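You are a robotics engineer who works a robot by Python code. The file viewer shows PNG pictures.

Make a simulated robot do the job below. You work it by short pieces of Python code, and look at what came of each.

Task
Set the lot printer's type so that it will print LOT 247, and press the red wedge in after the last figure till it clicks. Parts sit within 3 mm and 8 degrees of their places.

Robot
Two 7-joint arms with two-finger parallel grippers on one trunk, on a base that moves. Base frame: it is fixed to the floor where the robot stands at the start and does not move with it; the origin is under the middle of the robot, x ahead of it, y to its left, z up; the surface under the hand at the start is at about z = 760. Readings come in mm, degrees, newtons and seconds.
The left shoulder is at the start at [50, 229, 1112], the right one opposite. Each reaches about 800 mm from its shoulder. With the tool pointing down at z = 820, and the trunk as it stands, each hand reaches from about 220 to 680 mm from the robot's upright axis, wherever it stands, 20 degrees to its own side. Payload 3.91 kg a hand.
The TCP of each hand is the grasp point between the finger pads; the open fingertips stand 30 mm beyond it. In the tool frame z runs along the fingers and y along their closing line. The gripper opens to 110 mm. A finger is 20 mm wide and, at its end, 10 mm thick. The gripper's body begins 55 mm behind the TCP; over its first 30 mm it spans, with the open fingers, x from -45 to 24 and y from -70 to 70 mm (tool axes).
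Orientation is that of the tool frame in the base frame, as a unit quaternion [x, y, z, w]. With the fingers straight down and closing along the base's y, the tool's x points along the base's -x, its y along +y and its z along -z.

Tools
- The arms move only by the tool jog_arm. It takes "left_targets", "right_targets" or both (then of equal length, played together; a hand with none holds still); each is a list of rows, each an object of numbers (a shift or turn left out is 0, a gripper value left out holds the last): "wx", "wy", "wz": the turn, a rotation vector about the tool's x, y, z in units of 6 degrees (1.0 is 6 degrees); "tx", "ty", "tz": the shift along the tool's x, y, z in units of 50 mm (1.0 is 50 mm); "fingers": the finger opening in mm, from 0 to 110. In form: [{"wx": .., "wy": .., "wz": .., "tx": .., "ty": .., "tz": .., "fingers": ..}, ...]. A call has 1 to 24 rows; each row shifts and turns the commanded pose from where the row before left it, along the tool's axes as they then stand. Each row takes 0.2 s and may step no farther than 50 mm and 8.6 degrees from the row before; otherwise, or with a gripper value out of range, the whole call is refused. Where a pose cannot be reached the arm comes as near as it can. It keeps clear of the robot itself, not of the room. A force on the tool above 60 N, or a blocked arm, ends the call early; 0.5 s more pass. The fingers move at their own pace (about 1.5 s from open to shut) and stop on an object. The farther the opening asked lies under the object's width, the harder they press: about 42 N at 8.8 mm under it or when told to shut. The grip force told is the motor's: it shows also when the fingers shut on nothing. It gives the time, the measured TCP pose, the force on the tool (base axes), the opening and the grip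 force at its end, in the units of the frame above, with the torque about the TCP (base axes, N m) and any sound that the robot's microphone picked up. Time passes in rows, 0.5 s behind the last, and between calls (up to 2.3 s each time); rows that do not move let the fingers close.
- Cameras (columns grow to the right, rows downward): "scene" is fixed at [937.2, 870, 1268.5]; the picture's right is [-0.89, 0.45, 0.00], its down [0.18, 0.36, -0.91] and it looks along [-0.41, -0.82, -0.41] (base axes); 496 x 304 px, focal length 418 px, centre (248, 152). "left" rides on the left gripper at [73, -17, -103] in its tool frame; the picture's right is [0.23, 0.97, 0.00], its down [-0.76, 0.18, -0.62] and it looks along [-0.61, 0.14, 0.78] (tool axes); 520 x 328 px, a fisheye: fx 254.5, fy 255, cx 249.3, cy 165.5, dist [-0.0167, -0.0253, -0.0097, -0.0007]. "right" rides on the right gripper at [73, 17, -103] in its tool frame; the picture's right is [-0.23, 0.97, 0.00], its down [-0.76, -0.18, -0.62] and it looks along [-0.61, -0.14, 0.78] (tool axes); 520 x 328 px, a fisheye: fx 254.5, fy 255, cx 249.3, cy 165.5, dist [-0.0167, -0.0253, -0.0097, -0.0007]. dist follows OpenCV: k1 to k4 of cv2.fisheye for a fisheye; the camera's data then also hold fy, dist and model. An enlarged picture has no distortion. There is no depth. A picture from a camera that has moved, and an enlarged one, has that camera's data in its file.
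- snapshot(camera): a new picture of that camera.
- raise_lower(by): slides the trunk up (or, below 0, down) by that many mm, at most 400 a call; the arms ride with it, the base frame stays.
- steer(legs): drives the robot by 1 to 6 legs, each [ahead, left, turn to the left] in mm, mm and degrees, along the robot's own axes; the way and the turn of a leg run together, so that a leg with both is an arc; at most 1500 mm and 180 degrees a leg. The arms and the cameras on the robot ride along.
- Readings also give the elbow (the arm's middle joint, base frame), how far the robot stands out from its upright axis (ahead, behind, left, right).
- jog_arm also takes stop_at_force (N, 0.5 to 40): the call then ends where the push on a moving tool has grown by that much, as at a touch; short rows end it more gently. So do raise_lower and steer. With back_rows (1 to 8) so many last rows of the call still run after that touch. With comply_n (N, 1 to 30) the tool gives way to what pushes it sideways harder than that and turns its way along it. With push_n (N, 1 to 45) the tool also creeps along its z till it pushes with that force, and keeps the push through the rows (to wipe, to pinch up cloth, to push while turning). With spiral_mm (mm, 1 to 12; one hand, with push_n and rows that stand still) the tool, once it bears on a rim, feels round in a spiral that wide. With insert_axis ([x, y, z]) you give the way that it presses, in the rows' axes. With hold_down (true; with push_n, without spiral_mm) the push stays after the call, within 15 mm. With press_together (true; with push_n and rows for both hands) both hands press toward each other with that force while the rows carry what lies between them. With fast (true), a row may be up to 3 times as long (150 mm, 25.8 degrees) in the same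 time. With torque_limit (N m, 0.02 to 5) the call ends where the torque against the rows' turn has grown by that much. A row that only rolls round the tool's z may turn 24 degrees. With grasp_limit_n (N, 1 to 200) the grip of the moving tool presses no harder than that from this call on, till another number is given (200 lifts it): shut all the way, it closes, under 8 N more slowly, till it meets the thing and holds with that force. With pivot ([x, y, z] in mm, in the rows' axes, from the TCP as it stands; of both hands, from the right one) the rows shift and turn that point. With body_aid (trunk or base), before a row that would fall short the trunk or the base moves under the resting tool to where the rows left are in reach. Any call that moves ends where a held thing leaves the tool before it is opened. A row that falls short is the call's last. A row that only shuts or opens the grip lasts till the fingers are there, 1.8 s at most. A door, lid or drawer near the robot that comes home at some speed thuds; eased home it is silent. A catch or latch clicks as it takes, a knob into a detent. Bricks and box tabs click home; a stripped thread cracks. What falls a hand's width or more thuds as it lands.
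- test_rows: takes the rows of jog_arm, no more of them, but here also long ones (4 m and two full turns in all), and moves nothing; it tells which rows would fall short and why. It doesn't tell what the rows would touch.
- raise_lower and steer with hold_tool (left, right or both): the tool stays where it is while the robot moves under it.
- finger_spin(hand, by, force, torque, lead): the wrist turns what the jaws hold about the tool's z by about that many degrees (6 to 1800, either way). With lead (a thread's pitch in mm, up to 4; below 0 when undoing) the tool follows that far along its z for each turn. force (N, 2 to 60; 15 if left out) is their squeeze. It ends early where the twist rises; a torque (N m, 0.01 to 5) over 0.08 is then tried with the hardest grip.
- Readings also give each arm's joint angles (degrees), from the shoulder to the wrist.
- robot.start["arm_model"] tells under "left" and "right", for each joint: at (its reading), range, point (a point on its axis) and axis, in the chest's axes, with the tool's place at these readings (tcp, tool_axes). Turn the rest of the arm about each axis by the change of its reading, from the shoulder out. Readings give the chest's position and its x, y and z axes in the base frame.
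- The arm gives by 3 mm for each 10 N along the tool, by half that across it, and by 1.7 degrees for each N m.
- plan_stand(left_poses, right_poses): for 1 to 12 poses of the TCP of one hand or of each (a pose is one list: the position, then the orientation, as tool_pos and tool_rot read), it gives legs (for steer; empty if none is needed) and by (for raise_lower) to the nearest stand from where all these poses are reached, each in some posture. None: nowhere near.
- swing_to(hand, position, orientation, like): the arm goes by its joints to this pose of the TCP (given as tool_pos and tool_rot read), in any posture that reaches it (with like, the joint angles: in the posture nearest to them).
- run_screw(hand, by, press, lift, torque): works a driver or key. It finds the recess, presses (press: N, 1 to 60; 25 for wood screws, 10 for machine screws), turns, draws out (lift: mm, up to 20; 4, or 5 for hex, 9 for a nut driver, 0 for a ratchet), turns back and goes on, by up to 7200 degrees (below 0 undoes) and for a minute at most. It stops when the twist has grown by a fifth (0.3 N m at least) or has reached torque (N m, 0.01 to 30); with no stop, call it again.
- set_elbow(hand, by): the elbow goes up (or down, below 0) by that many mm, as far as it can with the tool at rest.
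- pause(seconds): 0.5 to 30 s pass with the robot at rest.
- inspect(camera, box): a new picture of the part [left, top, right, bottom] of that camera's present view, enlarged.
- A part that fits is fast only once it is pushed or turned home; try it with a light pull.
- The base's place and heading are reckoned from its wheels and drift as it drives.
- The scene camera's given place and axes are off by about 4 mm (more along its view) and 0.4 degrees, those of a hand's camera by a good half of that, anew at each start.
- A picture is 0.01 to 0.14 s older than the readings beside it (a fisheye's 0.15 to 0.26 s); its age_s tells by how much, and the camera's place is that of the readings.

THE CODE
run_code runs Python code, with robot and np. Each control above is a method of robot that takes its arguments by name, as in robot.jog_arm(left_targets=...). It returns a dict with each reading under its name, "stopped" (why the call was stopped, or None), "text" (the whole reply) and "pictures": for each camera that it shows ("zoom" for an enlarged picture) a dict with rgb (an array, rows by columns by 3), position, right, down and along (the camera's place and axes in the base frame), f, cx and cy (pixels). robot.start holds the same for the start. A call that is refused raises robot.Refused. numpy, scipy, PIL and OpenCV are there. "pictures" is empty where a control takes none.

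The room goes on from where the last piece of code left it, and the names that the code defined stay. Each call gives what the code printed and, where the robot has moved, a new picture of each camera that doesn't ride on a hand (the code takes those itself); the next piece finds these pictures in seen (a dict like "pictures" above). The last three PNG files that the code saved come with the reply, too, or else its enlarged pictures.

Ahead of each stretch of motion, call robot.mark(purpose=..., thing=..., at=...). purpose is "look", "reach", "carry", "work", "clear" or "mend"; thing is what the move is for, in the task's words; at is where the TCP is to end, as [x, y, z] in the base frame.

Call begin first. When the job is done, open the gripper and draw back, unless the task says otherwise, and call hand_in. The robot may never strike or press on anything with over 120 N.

Request:
begin()

```text
The code runs in /workdir/runs/start0.
time_s: 0.0
left_tool_pos: [497.5, 105.5, 1062.7]
left_tool_rot: [0.0, 1.0, 0.0, 0.0]
left_contact_force: [-0.6, 0.7, 0.5]
left_torque: [-0.02, 0.01, 0.0]
left_gripper_width: 110.2
left_grip_force: 0.1
left_joint angles: [103.7, 25.5, -84.2, 82.4, -79.1, 103.0, -121.3]
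left_elbow: [329.9, 345.6, 1184.4]
right_tool_pos: [388.3, -252.3, 1083.4]
right_tool_rot: [0.0, 1.0, 0.0, 0.0]
right_contact_force: [0.0, -0.1, 0.1]
right_torque: [-0.04, -0.01, -0.01]
right_gripper_width: 110.1
right_grip_force: 0.0
right_joint angles: [-21.3, 137.6, 32.9, 111.8, -48.0, 77.2, -140.3]
right_elbow: [150.0, -430.8, 1325.9]
trunk travel left (down, up): [-332.0, 171.0]
robot x, y, heading: [2.5, 1.0, 0.2]
stands out: [545.0, 295.0, 409.0, 504.0]
chest position: [-0.9, 0.2, 1113.1]
chest axes: [[1.0, 0.0, 0.0], [0.0, 1.0, 0.0], [0.0, 0.0, 1.0]]
at 0 s; pictures: scene
```

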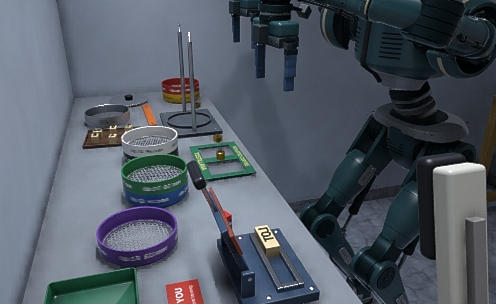

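```python
from PIL import Image
import cv2
def save(p,name,s=1):
    im=Image.fromarray(p['rgb'])
    if s!=1: im=im.resize((im.width*s,im.height*s),Image.LANCZOS)
    im.save(name)
print(robot.start.keys())
L=robot.snapshot(camera='left'); R=robot.snapshot(camera='right')
print(L['text'])
print({k:v for k,v in L['pictures']['left'].items() if k!='rgb'})
save(L['pictures']['left'],'l.png',2); save(R['pictures']['right'],'r.png',2)
z=robot.inspect(camera='scene',box=[160,150,340,304]); save(z['pictures']['zoom'],'z.png')
print({k:v for k,v in z['pictures']['zoom'].items() if k!='rgb'}, z['pictures']['zoom']['rgb'].shape)
```

```text
dict_keys(['stopped', 'text', 'time_s', 'left_tool_pos', 'left_tool_rot', 'left_contact_force', 'left_torque', 'left_gripper_width', 'left_grip_force', 'left_joint angles', 'left_elbow', 'right_tool_pos', 'right_tool_rot', 'right_contact_force', 'right_torque', 'right_gripper_width', 'right_grip_force', 'right_joint angles', 'right_elbow', 'trunk travel left (down, up)', 'robot x, y, heading', 'stands out', 'chest position', 'chest axes', 'pictures', 'arm_model'])
taken
{'position': array([ 426.8,   88.2, 1167.5]), 'right': array([-0.2269,  0.9739, -0.    ]), 'down': array([0.7614, 0.1774, 0.6236]), 'along': array([ 0.6073,  0.1415, -0.7818]), 'f': 254.5, 'cx': 249.3, 'cy': 165.5, 'fy': 255.0, 'dist': array([-0.0167, -0.0253, -0.0097, -0.0007]), 'model': 'fisheye', 'age_s': 0.197}
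{'position': array([ 937.2,  870. , 1268.5]), 'right': array([-0.8942,  0.4476,  0.    ]), 'down': array([ 0.1825,  0.3647, -0.9131]), 'along': array([-0.4087, -0.8165, -0.4078]), 'f': 824.4, 'cx': 244.1, 'cy': 3.9, 'age_s': 0.028} (304, 496, 3)
at 0 s; pictures: l.png, r.png, z.png
```

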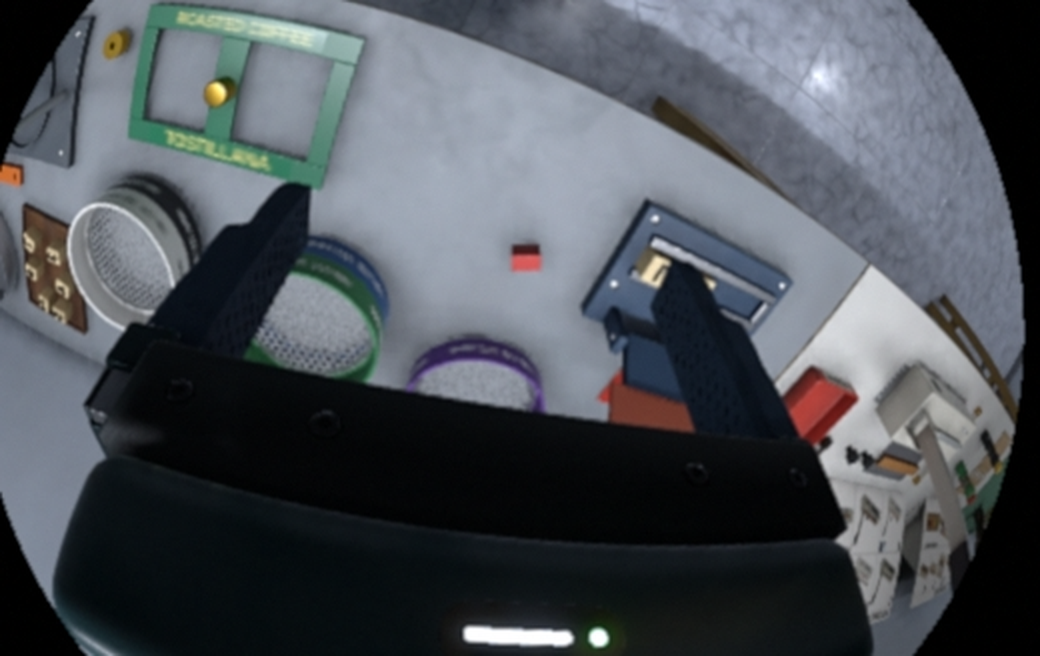

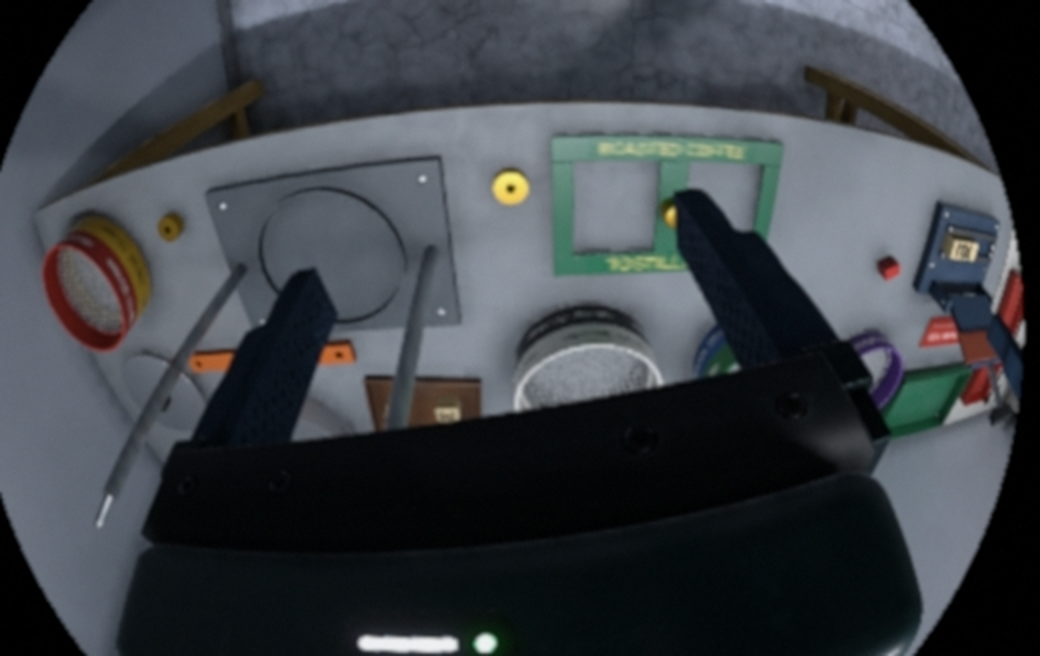

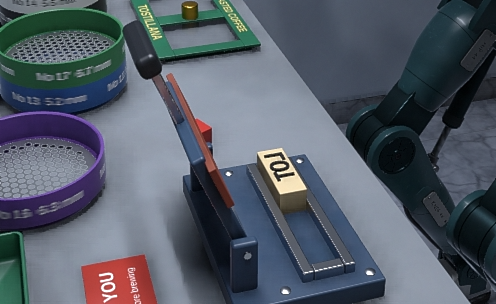

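```python
def zoom(cam,box,name,s=2):
    z=robot.inspect(camera=cam,box=box)['pictures']['zoom']; save(z,name,s); return z
z1=zoom('scene',[230,215,320,300],'z1.png')
z2=zoom('scene',[75,112,145,155],'z2.png')
z3=zoom('left',[285,90,405,180],'z3.png')
```

```text
at 0 s; pictures: z1.png, z2.png, z3.png
```

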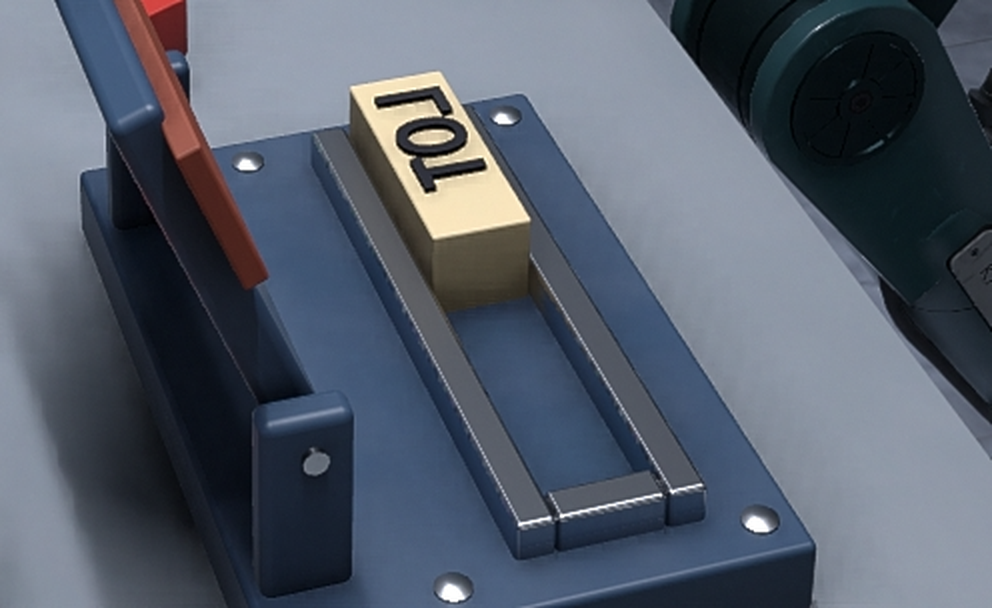

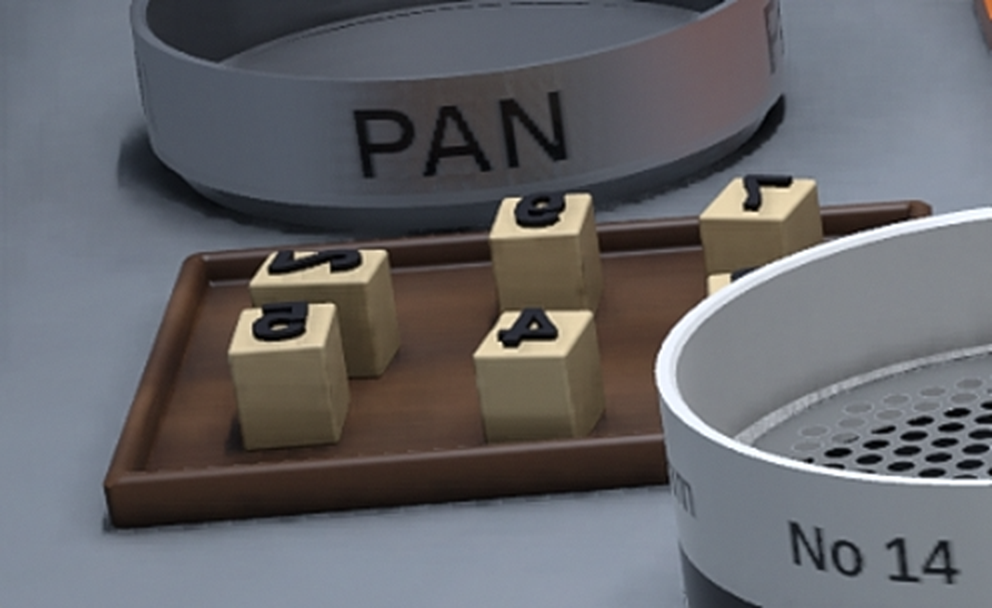

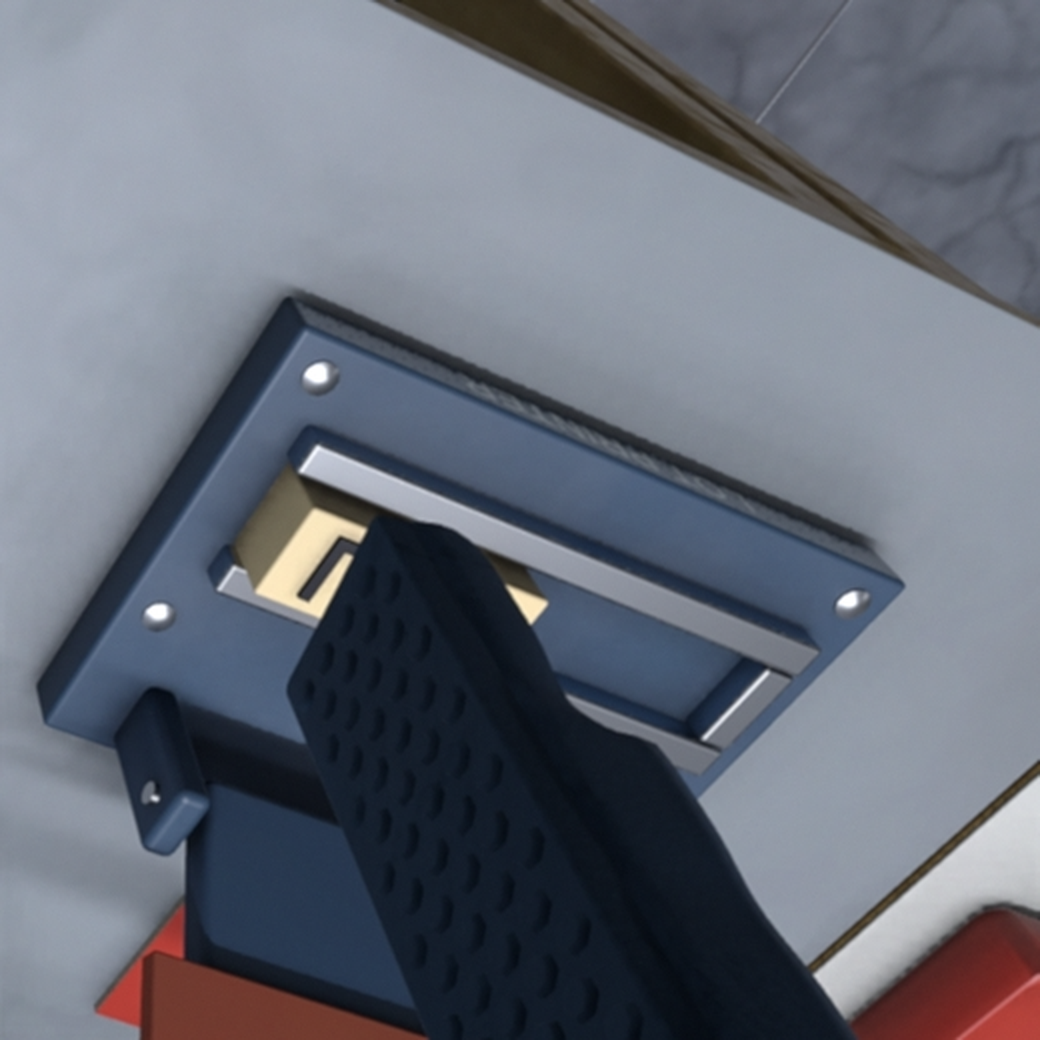

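```python
from scipy.spatial.transform import Rotation as Rot
np.set_printoptions(precision=1,suppress=True)
def ray(p,u,v):
    if p.get('model')=='fisheye':
        K=np.array([[p['f'],0,p['cx']],[0,p['fy'],p['cy']],[0,0,1.]])
        x,y=cv2.fisheye.undistortPoints(np.array([[[u,v]]],float),K,np.array(p['dist'],float))[0,0]
    else:
        x=(u-p['cx'])/p['f']; y=(v-p['cy'])/p.get('fy',p['f'])
    d=x*np.array(p['right'])+y*np.array(p['down'])+np.array(p['along'])
    return np.array(p['position'],float),d/np.linalg.norm(d)
def atz(p,u,v,z,s=1):
    o,d=ray(p,u/s,v/s); return o+d*(z-o[2])/d[2]
def tri(*obs):
    A=np.zeros((3,3));b=np.zeros(3);rs=[]
    for p,u,v,s in obs:
        o,d=ray(p,u/s,v/s);M=np.eye(3)-np.outer(d,d);A+=M;b+=M@o;rs.append((o,M))
    X=np.linalg.solve(A,b); return X,[round(float(np.linalg.norm(M@(X-o))),1) for o,M in rs]
def proj(p,X,s=1):
    X=np.array(X,float)-p['position']; c=np.array([X@p['right'],X@p['down'],X@p['along']])
    if p.get('model')=='fisheye':
        K=np.array([[p['f'],0,p['cx']],[0,p['fy'],p['cy']],[0,0,1.]])
        return cv2.fisheye.distortPoints(np.array([[c[:2]/c[2]]]),K,np.array(p['dist'],float))[0,0]*s
    return np.array([p['cx']+p['f']*c[0]/c[2],p['cy']+p.get('fy',p['f'])*c[1]/c[2]])*s
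for z in (z1,z2,z3): print({k:v for k,v in z.items() if k!='rgb'}, z['rgb'].shape)
for n,a,b in [('rivet near-right',(506,116),(320,376)),('rivet far-right',(247,161),(158,615)),('rivet near-left',(760,519),(852,602)),
 ('LOT top near right',(441,71),(302,497)),('LOT top far right',(351,86),(257,595)),('LOT top near left',(530,222),(548,603)),
 ('rail near-left outer',(705,486),(820,650)),('end bar near out',(664,491),(791,677)),('end bar far out',(558,513),(720,750)),('end bar near in',(653,471),(769,670)),('end bar far in',(548,491),(702,741)),('base corner',(815,543),(905,585))]:
    print(n,tri((z1,*a,2),(z3,*b,2)))
z4=zoom('left',[243,112,283,144],'z4.png')
z5=zoom('right',[425,115,465,152],'z5.png')
z6=zoom('right',[455,95,510,160],'z6.png')
```

```text
{'position': array([ 937.2,  870. , 1268.5]), 'right': array([-0.9,  0.4,  0. ]), 'down': array([ 0.2,  0.4, -0.9]), 'along': array([-0.4, -0.8, -0.4]), 'f': 1493.6, 'cx': 151.4, 'cy': -225.3, 'age_s': 0.028} (304, 496, 3)
{'position': array([ 937.2,  870. , 1268.5]), 'right': array([-0.9,  0.4,  0. ]), 'down': array([ 0.2,  0.4, -0.9]), 'along': array([-0.4, -0.8, -0.4]), 'f': 2952.5, 'cx': 1223.6, 'cy': 282.8, 'age_s': 0.028} (304, 496, 3)
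{'position': array([ 426.8,   88.2, 1167.5]), 'right': array([-0.2,  1. , -0. ]), 'down': array([0.8, 0.2, 0.6]), 'along': array([ 0.6,  0.1, -0.8]), 'f': 864.7, 'cx': -122.5, 'cy': 386.5, 'age_s': 0.197} (520, 520, 3)
rivet near-right (array([574.1, 265.4, 780.1]), [3.2, 3.2])
rivet far-right (array([648. , 252. , 780.4]), [2.8, 2.8])
rivet near-left (array([602.6, 431.4, 779.6]), [3.4, 3.4])
LOT top near right (array([595.6, 264.9, 801.6]), [3.6, 3.6])
LOT top far right (array([622.6, 263.9, 804.5]), [3.2, 3.2])
LOT top near left (array([609.2, 336.6, 803. ]), [3.2, 3.2])
rail near-left outer (array([613.8, 424.5, 788.5]), [3.3, 3.3])
end bar near out (array([623.2, 421.8, 788.7]), [3.2, 3.2])
end bar far out (array([649.2, 417. , 789.1]), [3.6, 3.6])
end bar near in (array([622.2, 414.9, 788.8]), [3.6, 3.6])
end bar far in (array([647.5, 410.1, 789.3]), [3.4, 3.4])
base corner (array([595.2, 442.7, 778.6]), [3.4, 3.4])
at 0 s; pictures: z4.png, z5.png, z6.png
```

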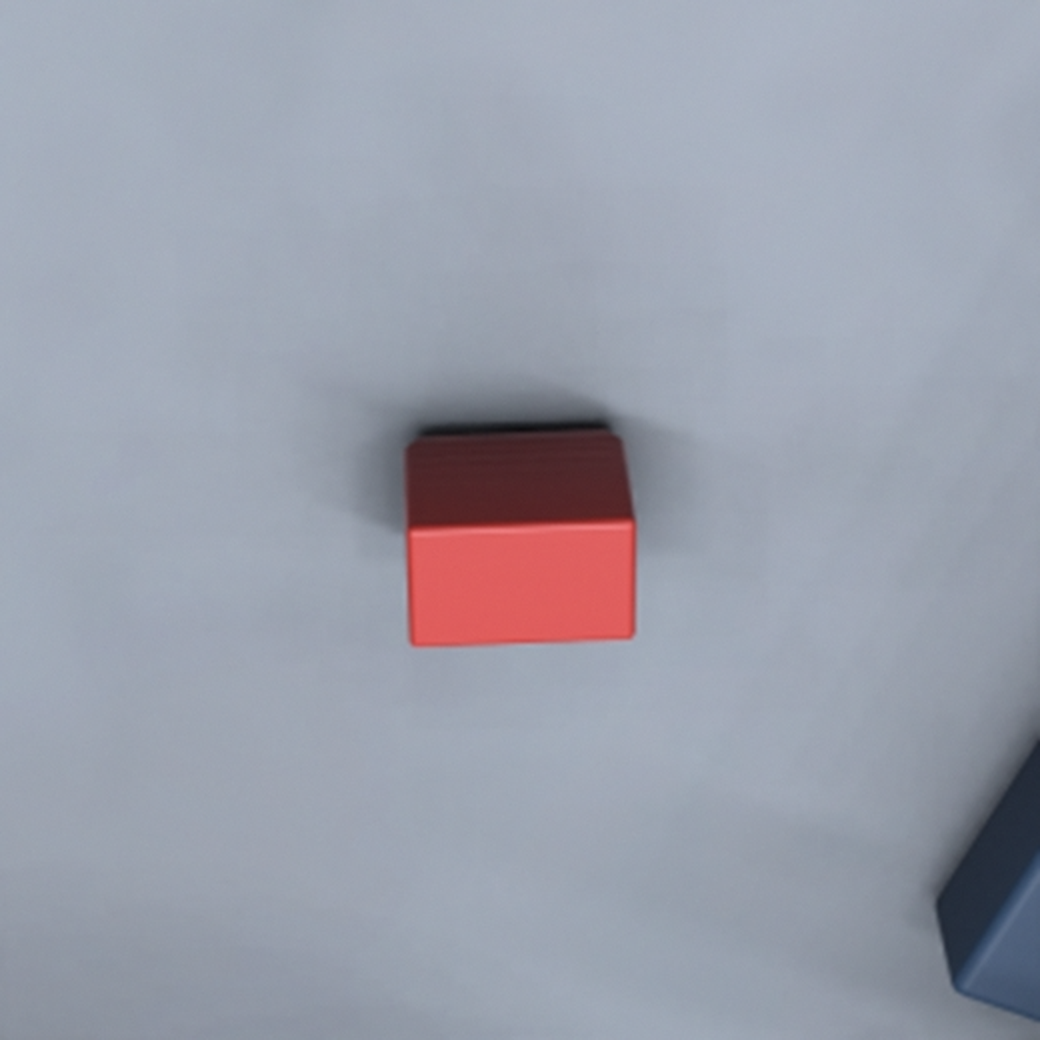

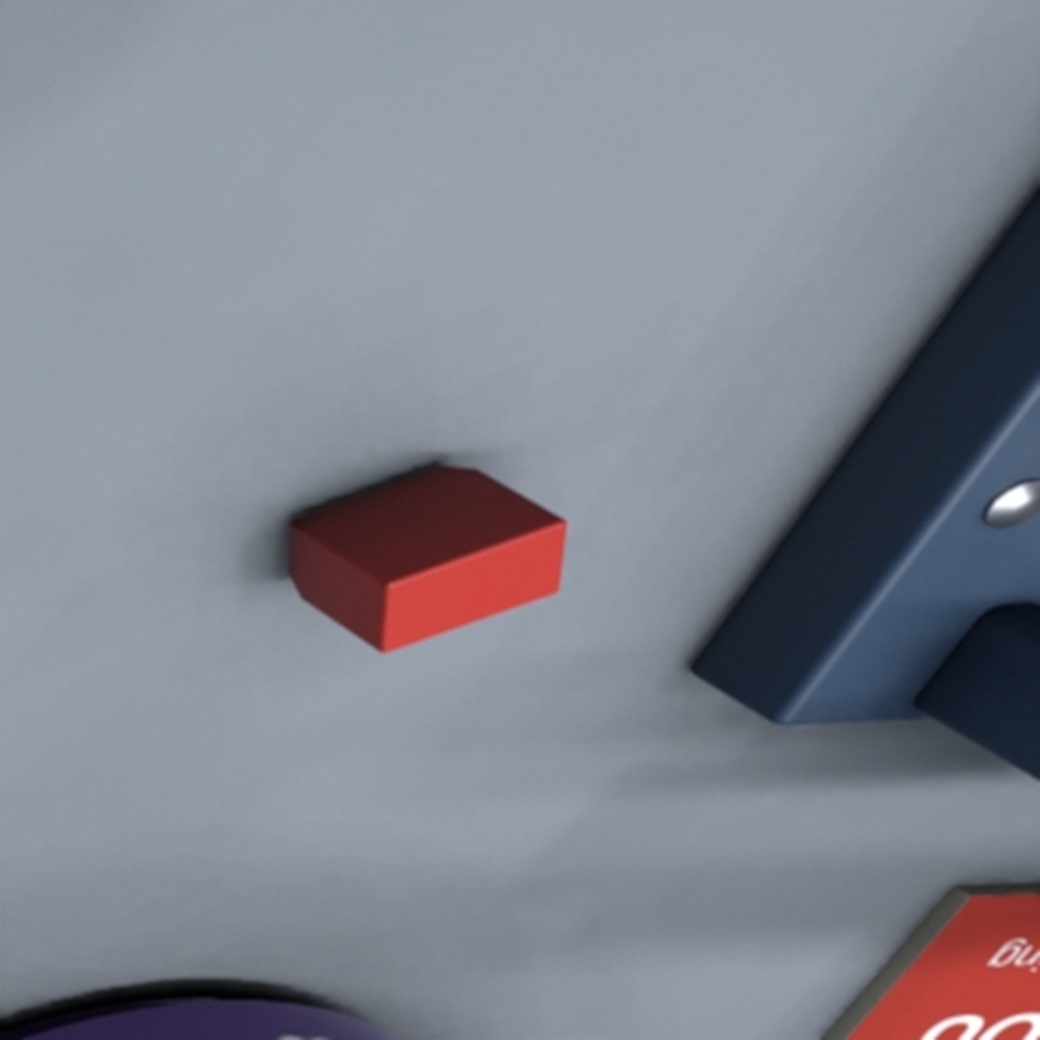

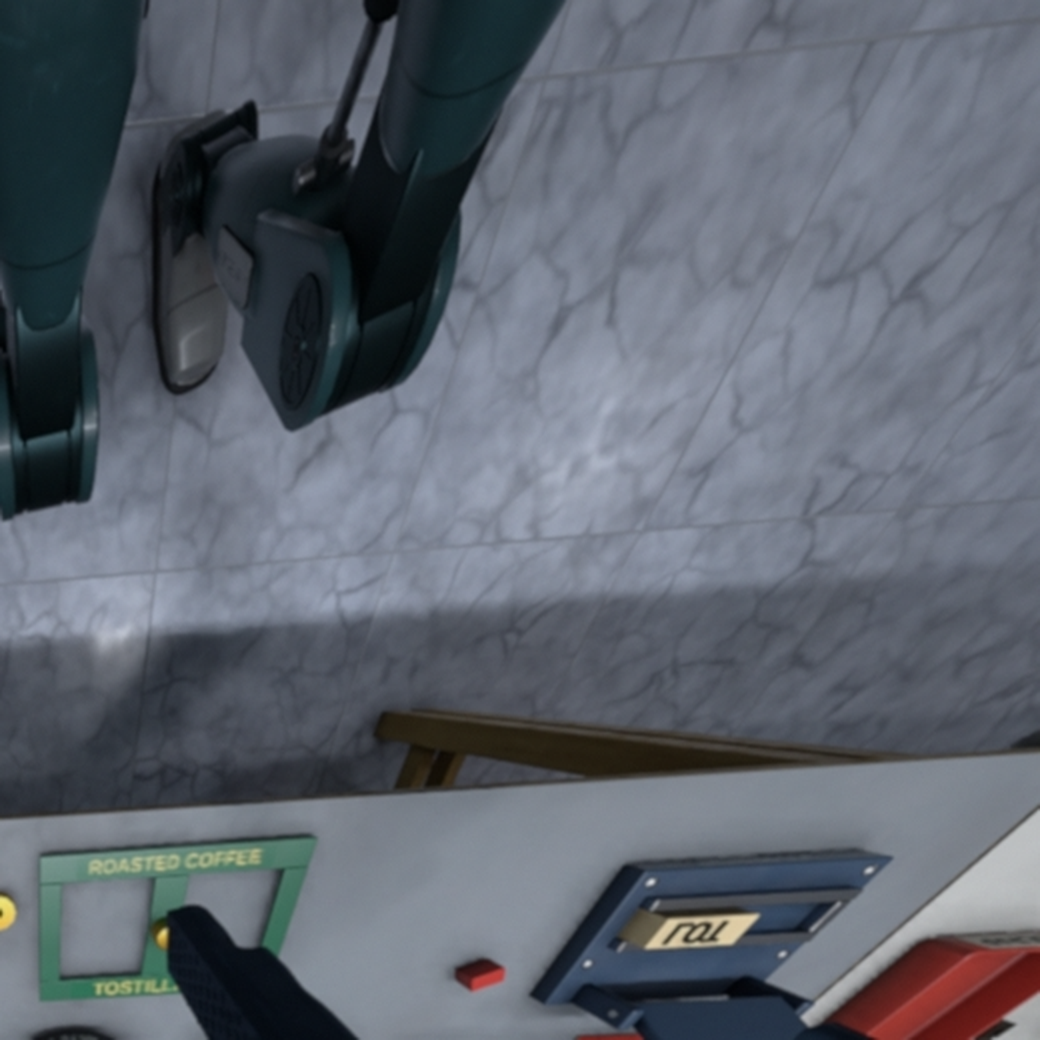

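```python
for n,a,b in [('w near-right',(411,530),(388,585)),('w near-left',(634,520),(566,521)),('w far-left',(635,637),(558,592)),('w far-right',(413,646),(383,652))]:
    print(n,tri((z4,*a,2),(z5,*b,2)))
Lp=L['pictures']['left'];Rp=R['pictures']['right'];S0=robot.start['pictures']['scene']
print('table edge',[atz(Lp,u,v,760,2) for u,v in [(400,15),(650,115),(868,264)]],[atz(Rp,u,v,760,2) for u,v in [(40,210),(300,128),(560,103),(850,125)]])
print('tray',[atz(z2,u,v,772,2) for u,v in [(110,480),(192,257),(925,203)]])
for n,(u,v) in dict(b5=(287,326),b2=(320,268),b4=(533,334),b9=(542,214),b7=(760,198)).items(): print(n,atz(z2,u,v,789,2))
z7=zoom('left',[5,95,55,175],'z7.png')
z8=zoom('right',[175,180,250,225],'z8.png')
z9=zoom('scene',[60,10,260,200],'z9.png')
```

```text
w near-right (array([639.4, 150.2, 786.8]), [0.6, 0.6])
w near-left (array([632.3, 174.2, 787.2]), [0.6, 0.6])
w far-left (array([647.1, 178.5, 787.1]), [0.5, 0.5])
w far-right (array([653.9, 154.1, 787. ]), [0.7, 0.7])
table edge [array([459.1,  18.1, 760. ]), array([493.1, 232.1, 760. ]), array([551.7, 552.2, 760. ])] [array([ 311.3, -852.2,  760. ]), array([ 380.2, -432.4,  760. ]), array([ 419. , -207.8,  760. ]), array([467.3,  89.4, 760. ])]
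tray [array([ 864.9, -387. ,  772. ]), array([ 831.4, -517.8,  772. ]), array([ 669.8, -477.1,  772. ])]
b5 [ 822.1 -416.9  789. ]
b2 [ 810.3 -450.2  789. ]
b4 [ 774.8 -388.   789. ]
b9 [ 759.4 -463.1  789. ]
b7 [ 712.4 -451.3  789. ]
at 0 s; pictures: z7.png, z8.png, z9.png
```

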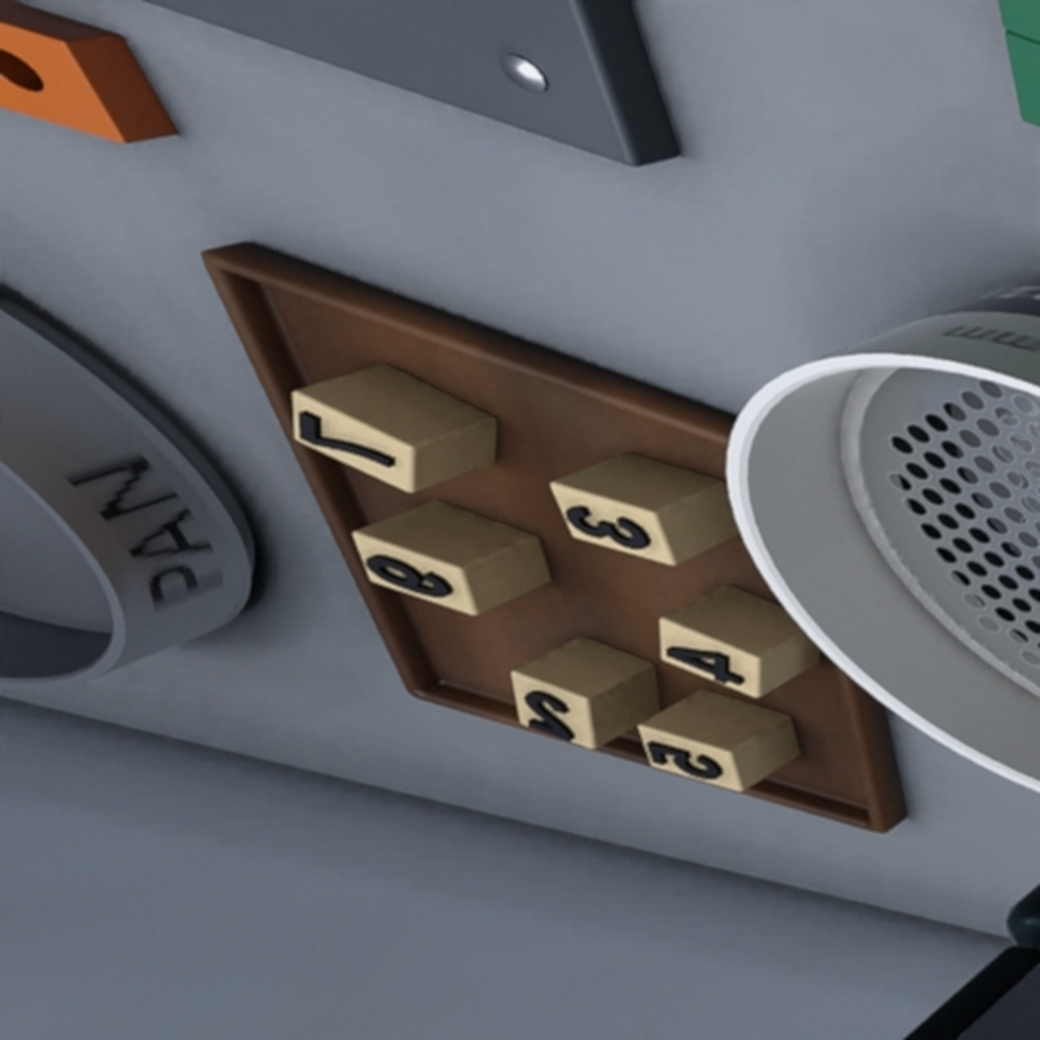

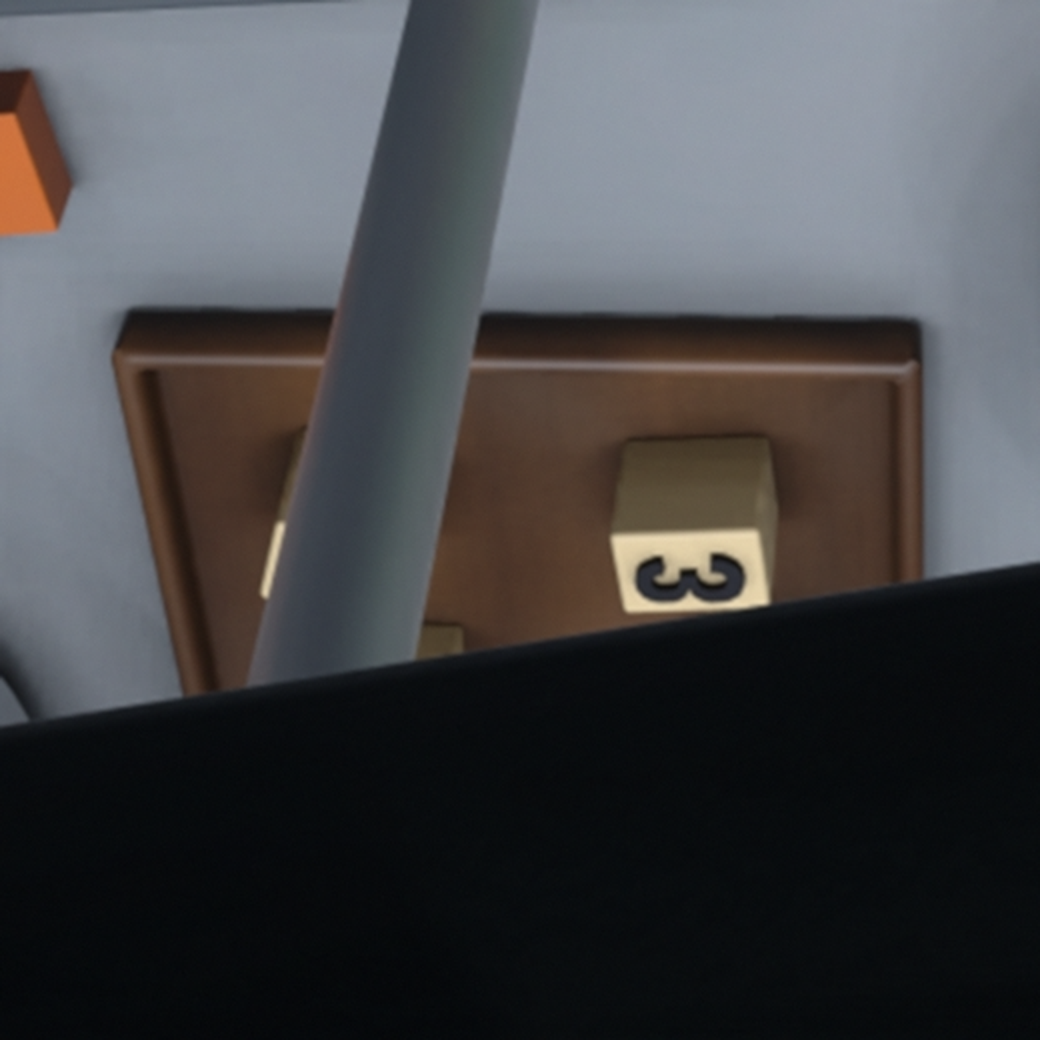

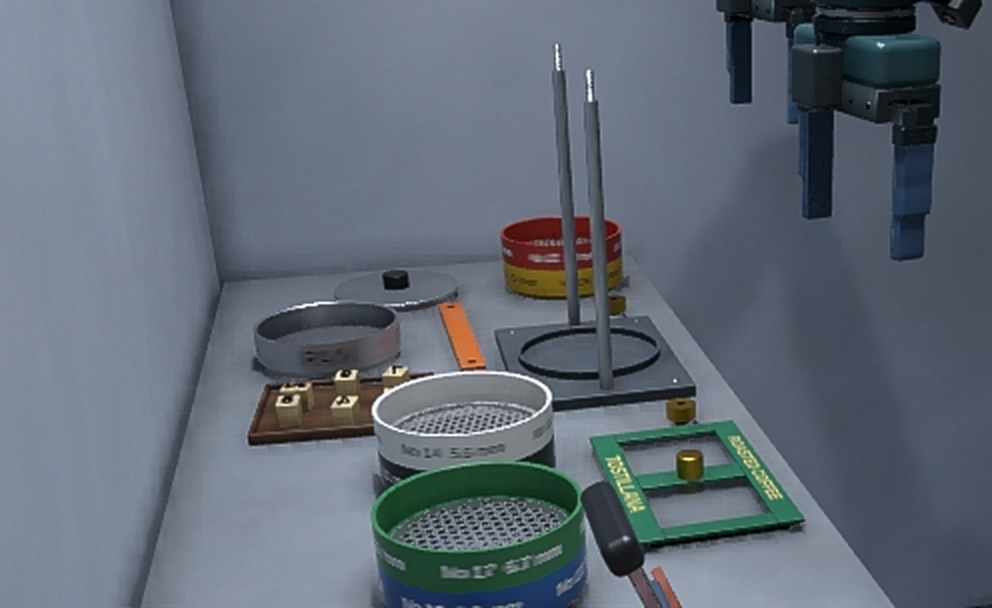

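```python
# block top corners: scene z2 vs left z7
obs={'7':[((818,178),(293,393)),((732,179),(294,441)),((699,217),(414,492)),((785,219),(413,445))],
'4':[((592,310),(659,619)),((503,311),(661,660)),((473,357),(760,697)),((566,357),(761,657))],
'2':[((389,250),(512,672)),((270,251),(519,722)),((250,287),(594,749)),((369,285),(589,700))],
'5':[((338,303),(639,726)),((243,308),(649,765)),((229,351),(741,791)),((323,346),(732,752))]}
for k,v in obs.items():
    for a,b in v: print(k,tri((z2,*a,2),(z7,*b,2)))
print('3',tri((z7,551,483,2),(z8,612,535,2)),tri((z7,655,517,2),(z8,760,529,2)))
print('tray corner',tri((z7,204,254,2),(z8,114,352,2)),tri((z7,204,254,2),(z8,114,352,2),(z2,930,203,2)))
print('rod2 top',tri((z9,557,43,2),(Rp,99,524,2)),'rod2 foot',tri((z9,574,322,2),(Rp,241,268,2)),'rod1 foot',tri((z9,607,387,2),(Rp,430,250,2)))
f=tri((z9,607,387,2),(Rp,430,250,2))[0]
for h in (1080,1100,1120): print(h,proj(z9,[f[0],f[1],h],2))
za=zoom('scene',[100,110,280,304],'za.png')
zb=zoom('scene',[280,0,496,304],'zb.png')
print(robot.start['arm_model'])
```

```text
7 (array([ 699.3, -453. ,  792.8]), [1.8, 1.8])
7 (array([ 716.8, -464. ,  791.9]), [1.9, 1.9])
7 (array([ 728.6, -442. ,  791.4]), [1.3, 1.3])
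7 (array([ 711.3, -432.6,  791.3]), [1.5, 1.5])
4 (array([ 761.7, -393.7,  791.7]), [1.5, 1.5])
4 (array([ 779.3, -401.5,  791.7]), [1.4, 1.4])
4 (array([ 789.6, -378.7,  790.8]), [1.3, 1.3])
4 (array([ 771.6, -370.5,  790.6]), [1.4, 1.4])
2 (array([ 795.6, -451.4,  791.8]), [1.5, 1.5])
2 (array([ 819.4, -462.9,  791.3]), [1.0, 1.0])
2 (array([ 826.6, -444.6,  790.7]), [1.6, 1.6])
2 (array([ 802.9, -433.7,  791.1]), [1.8, 1.8])
5 (array([ 810.9, -422.7,  791.8]), [1.5, 1.5])
5 (array([ 829.9, -429.5,  791.3]), [1.3, 1.3])
5 (array([ 836.2, -404.8,  791. ]), [1.1, 1.1])
5 (array([ 817.5, -399.3,  790.9]), [1.2, 1.2])
3 (array([ 717.8, -403.7,  789.6]), [0.8, 0.8]) (array([ 722.7, -378.7,  789.7]), [1.3, 1.3])
tray corner (array([ 673.1, -480.7,  771.9]), [1.0, 1.0]) (array([ 670.4, -478.1,  773.4]), [2.4, 1.1, 2.6])
rod2 top (array([ 489.3, -543.5, 1087.7]), [2.2, 2.2]) rod2 foot (array([ 489.9, -546.4,  780. ]), [0.4, 0.4]) rod1 foot (array([ 523.3, -349.3,  775. ]), [1.5, 1.5])
1080 [588.5  79.7]
1100 [587.3  57.5]
1120 [586.   34.9]
{'left': {'at': [103.66, 25.52, -84.17, 82.35, -79.15, 103.01, -121.3], 'range': [[-66.0, 170.0], [-23.0, 147.0], [-147.0, 147.0], [2.0, 144.0], [-164.0, 164.0], [-115.0, 115.0], [-172.0, 172.0]], 'point': [[50.0, 164.6, 0.0], [50.0, 229.0, 0.0], [131.6, 269.1, 19.8], [329.7, 344.6, 70.0], [394.6, 275.6, 95.5], [497.7, 105.8, 141.7], [497.8, 105.7, 86.7]], 'axis': [[0.0, -1.0, 0.0], [-0.2361, 0.0, 0.9717], [-0.877, -0.4308, -0.2131], [0.2774, -0.0916, -0.9564], [-0.5057, 0.8325, -0.2264], [0.8545, 0.5194, 0.0012], [-0.0016, 0.0004, 1.0]], 'slides': [False, False, False, False, False, False, False], 'tcp': [498.1, 105.7, -48.3], 'tool_axes': [[-1.0, 0.0002, -0.0016], [0.0002, 1.0, -0.0004], [0.0016, -0.0004, -1.0]]}, 'right': {'at': [-21.33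, 137.64, 32.94, 111.77, -47.98, 77.17, -140.29], 'range': [[-66.0, 170.0], [-23.0, 147.0], [-147.0, 147.0], [2.0, 144.0], [-164.0, 164.0], [-115.0, 115.0], [-172.0, 172.0]], 'point': [[50.0, -164.6, 0.0], [50.0, -229.0, 0.0], [75.0, -291.7, 64.0], [151.6, -429.9, 214.1], [235.4, -379.6, 205.8], [388.4, -252.5, 160.6], [388.4, -252.5, 105.6]], 'axis': [[0.0, -1.0, 0.0], [-0.9315, 0.0, 0.3638], [0.2688, -0.6738, 0.6883], [-0.3008, 0.6201, 0.7246], [0.7501, 0.6231, -0.2218], [-0.6389, 0.7693, 0.0002], [0.0001, 0.0003, -1.0]], 'slides': [False, False, False, False, False, False, False], 'tcp': [388.4, -252.4, -29.4], 'tool_axes': [[-1.0, 0.0, -0.0001], [0.0, 1.0, 0.0003], [0.0001, 0.0003, -1.0]]}}
at 0 s; pictures: za.png, zb.png
```

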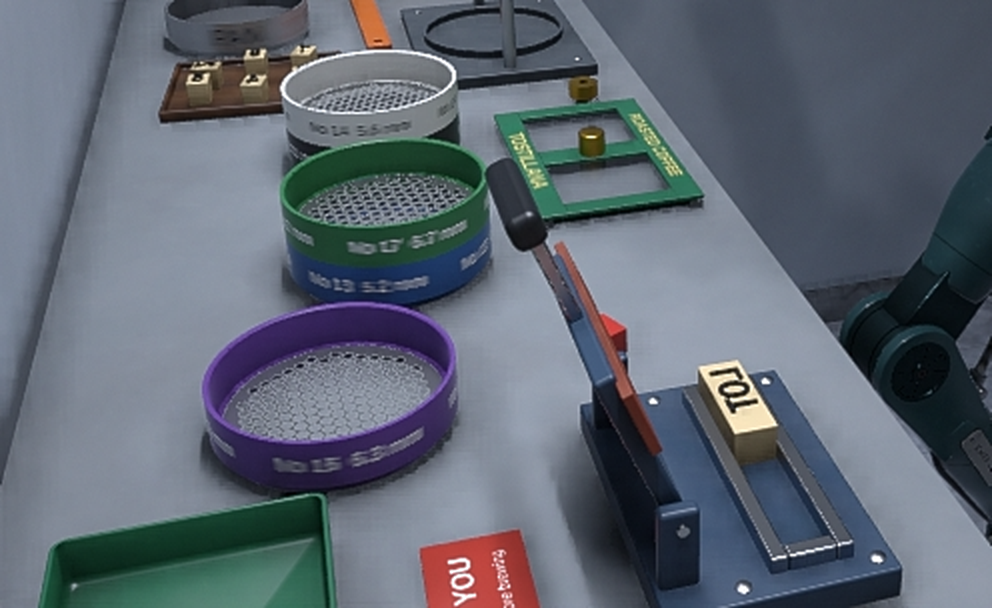

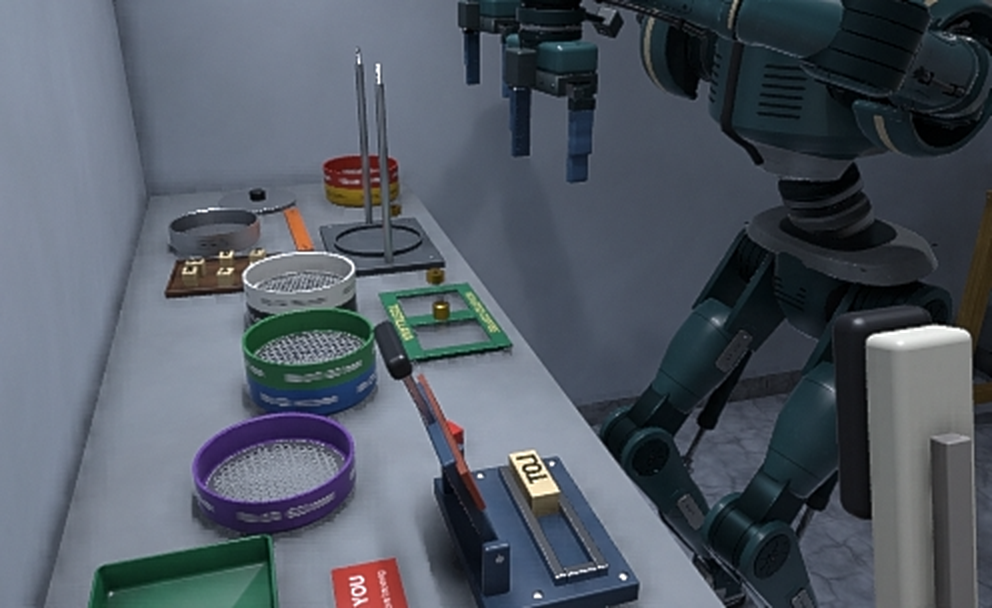

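```python
R0=Rot.from_quat([0,1,0,0])
def Rz(psi): return Rot.from_euler('z',psi,degrees=True)
def ori(psi): return Rz(psi)*R0
def pose(p,psi): return [float(x) for x in p]+[float(x) for x in ori(psi).as_quat()]
PS=[pose([811,-448,808],-115),pose([811,-448,900],-115),pose([775,-386,808],-24),pose([714,-448,808],-28),pose([623,345,822],80),pose([634,405,822],80),pose([634,405,900],80),pose([643,164,806],16)]
for side in ('left','right'):
    try:
        r=robot.plan_stand(**{side+'_poses':PS}); print(side,r['text'])
    except Exception as e: print(side,e)
zc=zoom('scene',[180,155,270,304],'zc.png')
zd=zoom('right',[450,120,519,200],'zd.png')
ze=zoom('left',[280,140,370,220],'ze.png')
```

```text
left legs: [[225.0, 0.0, 0.0], [0.0, 0.0, -90.0]]
by: 0.0
right legs: [[225.0, 0.0, 0.0], [0.0, 0.0, 60.0]]
by: -100.0
at 0 s; pictures: scene, zc.png, zd.png, ze.png
```

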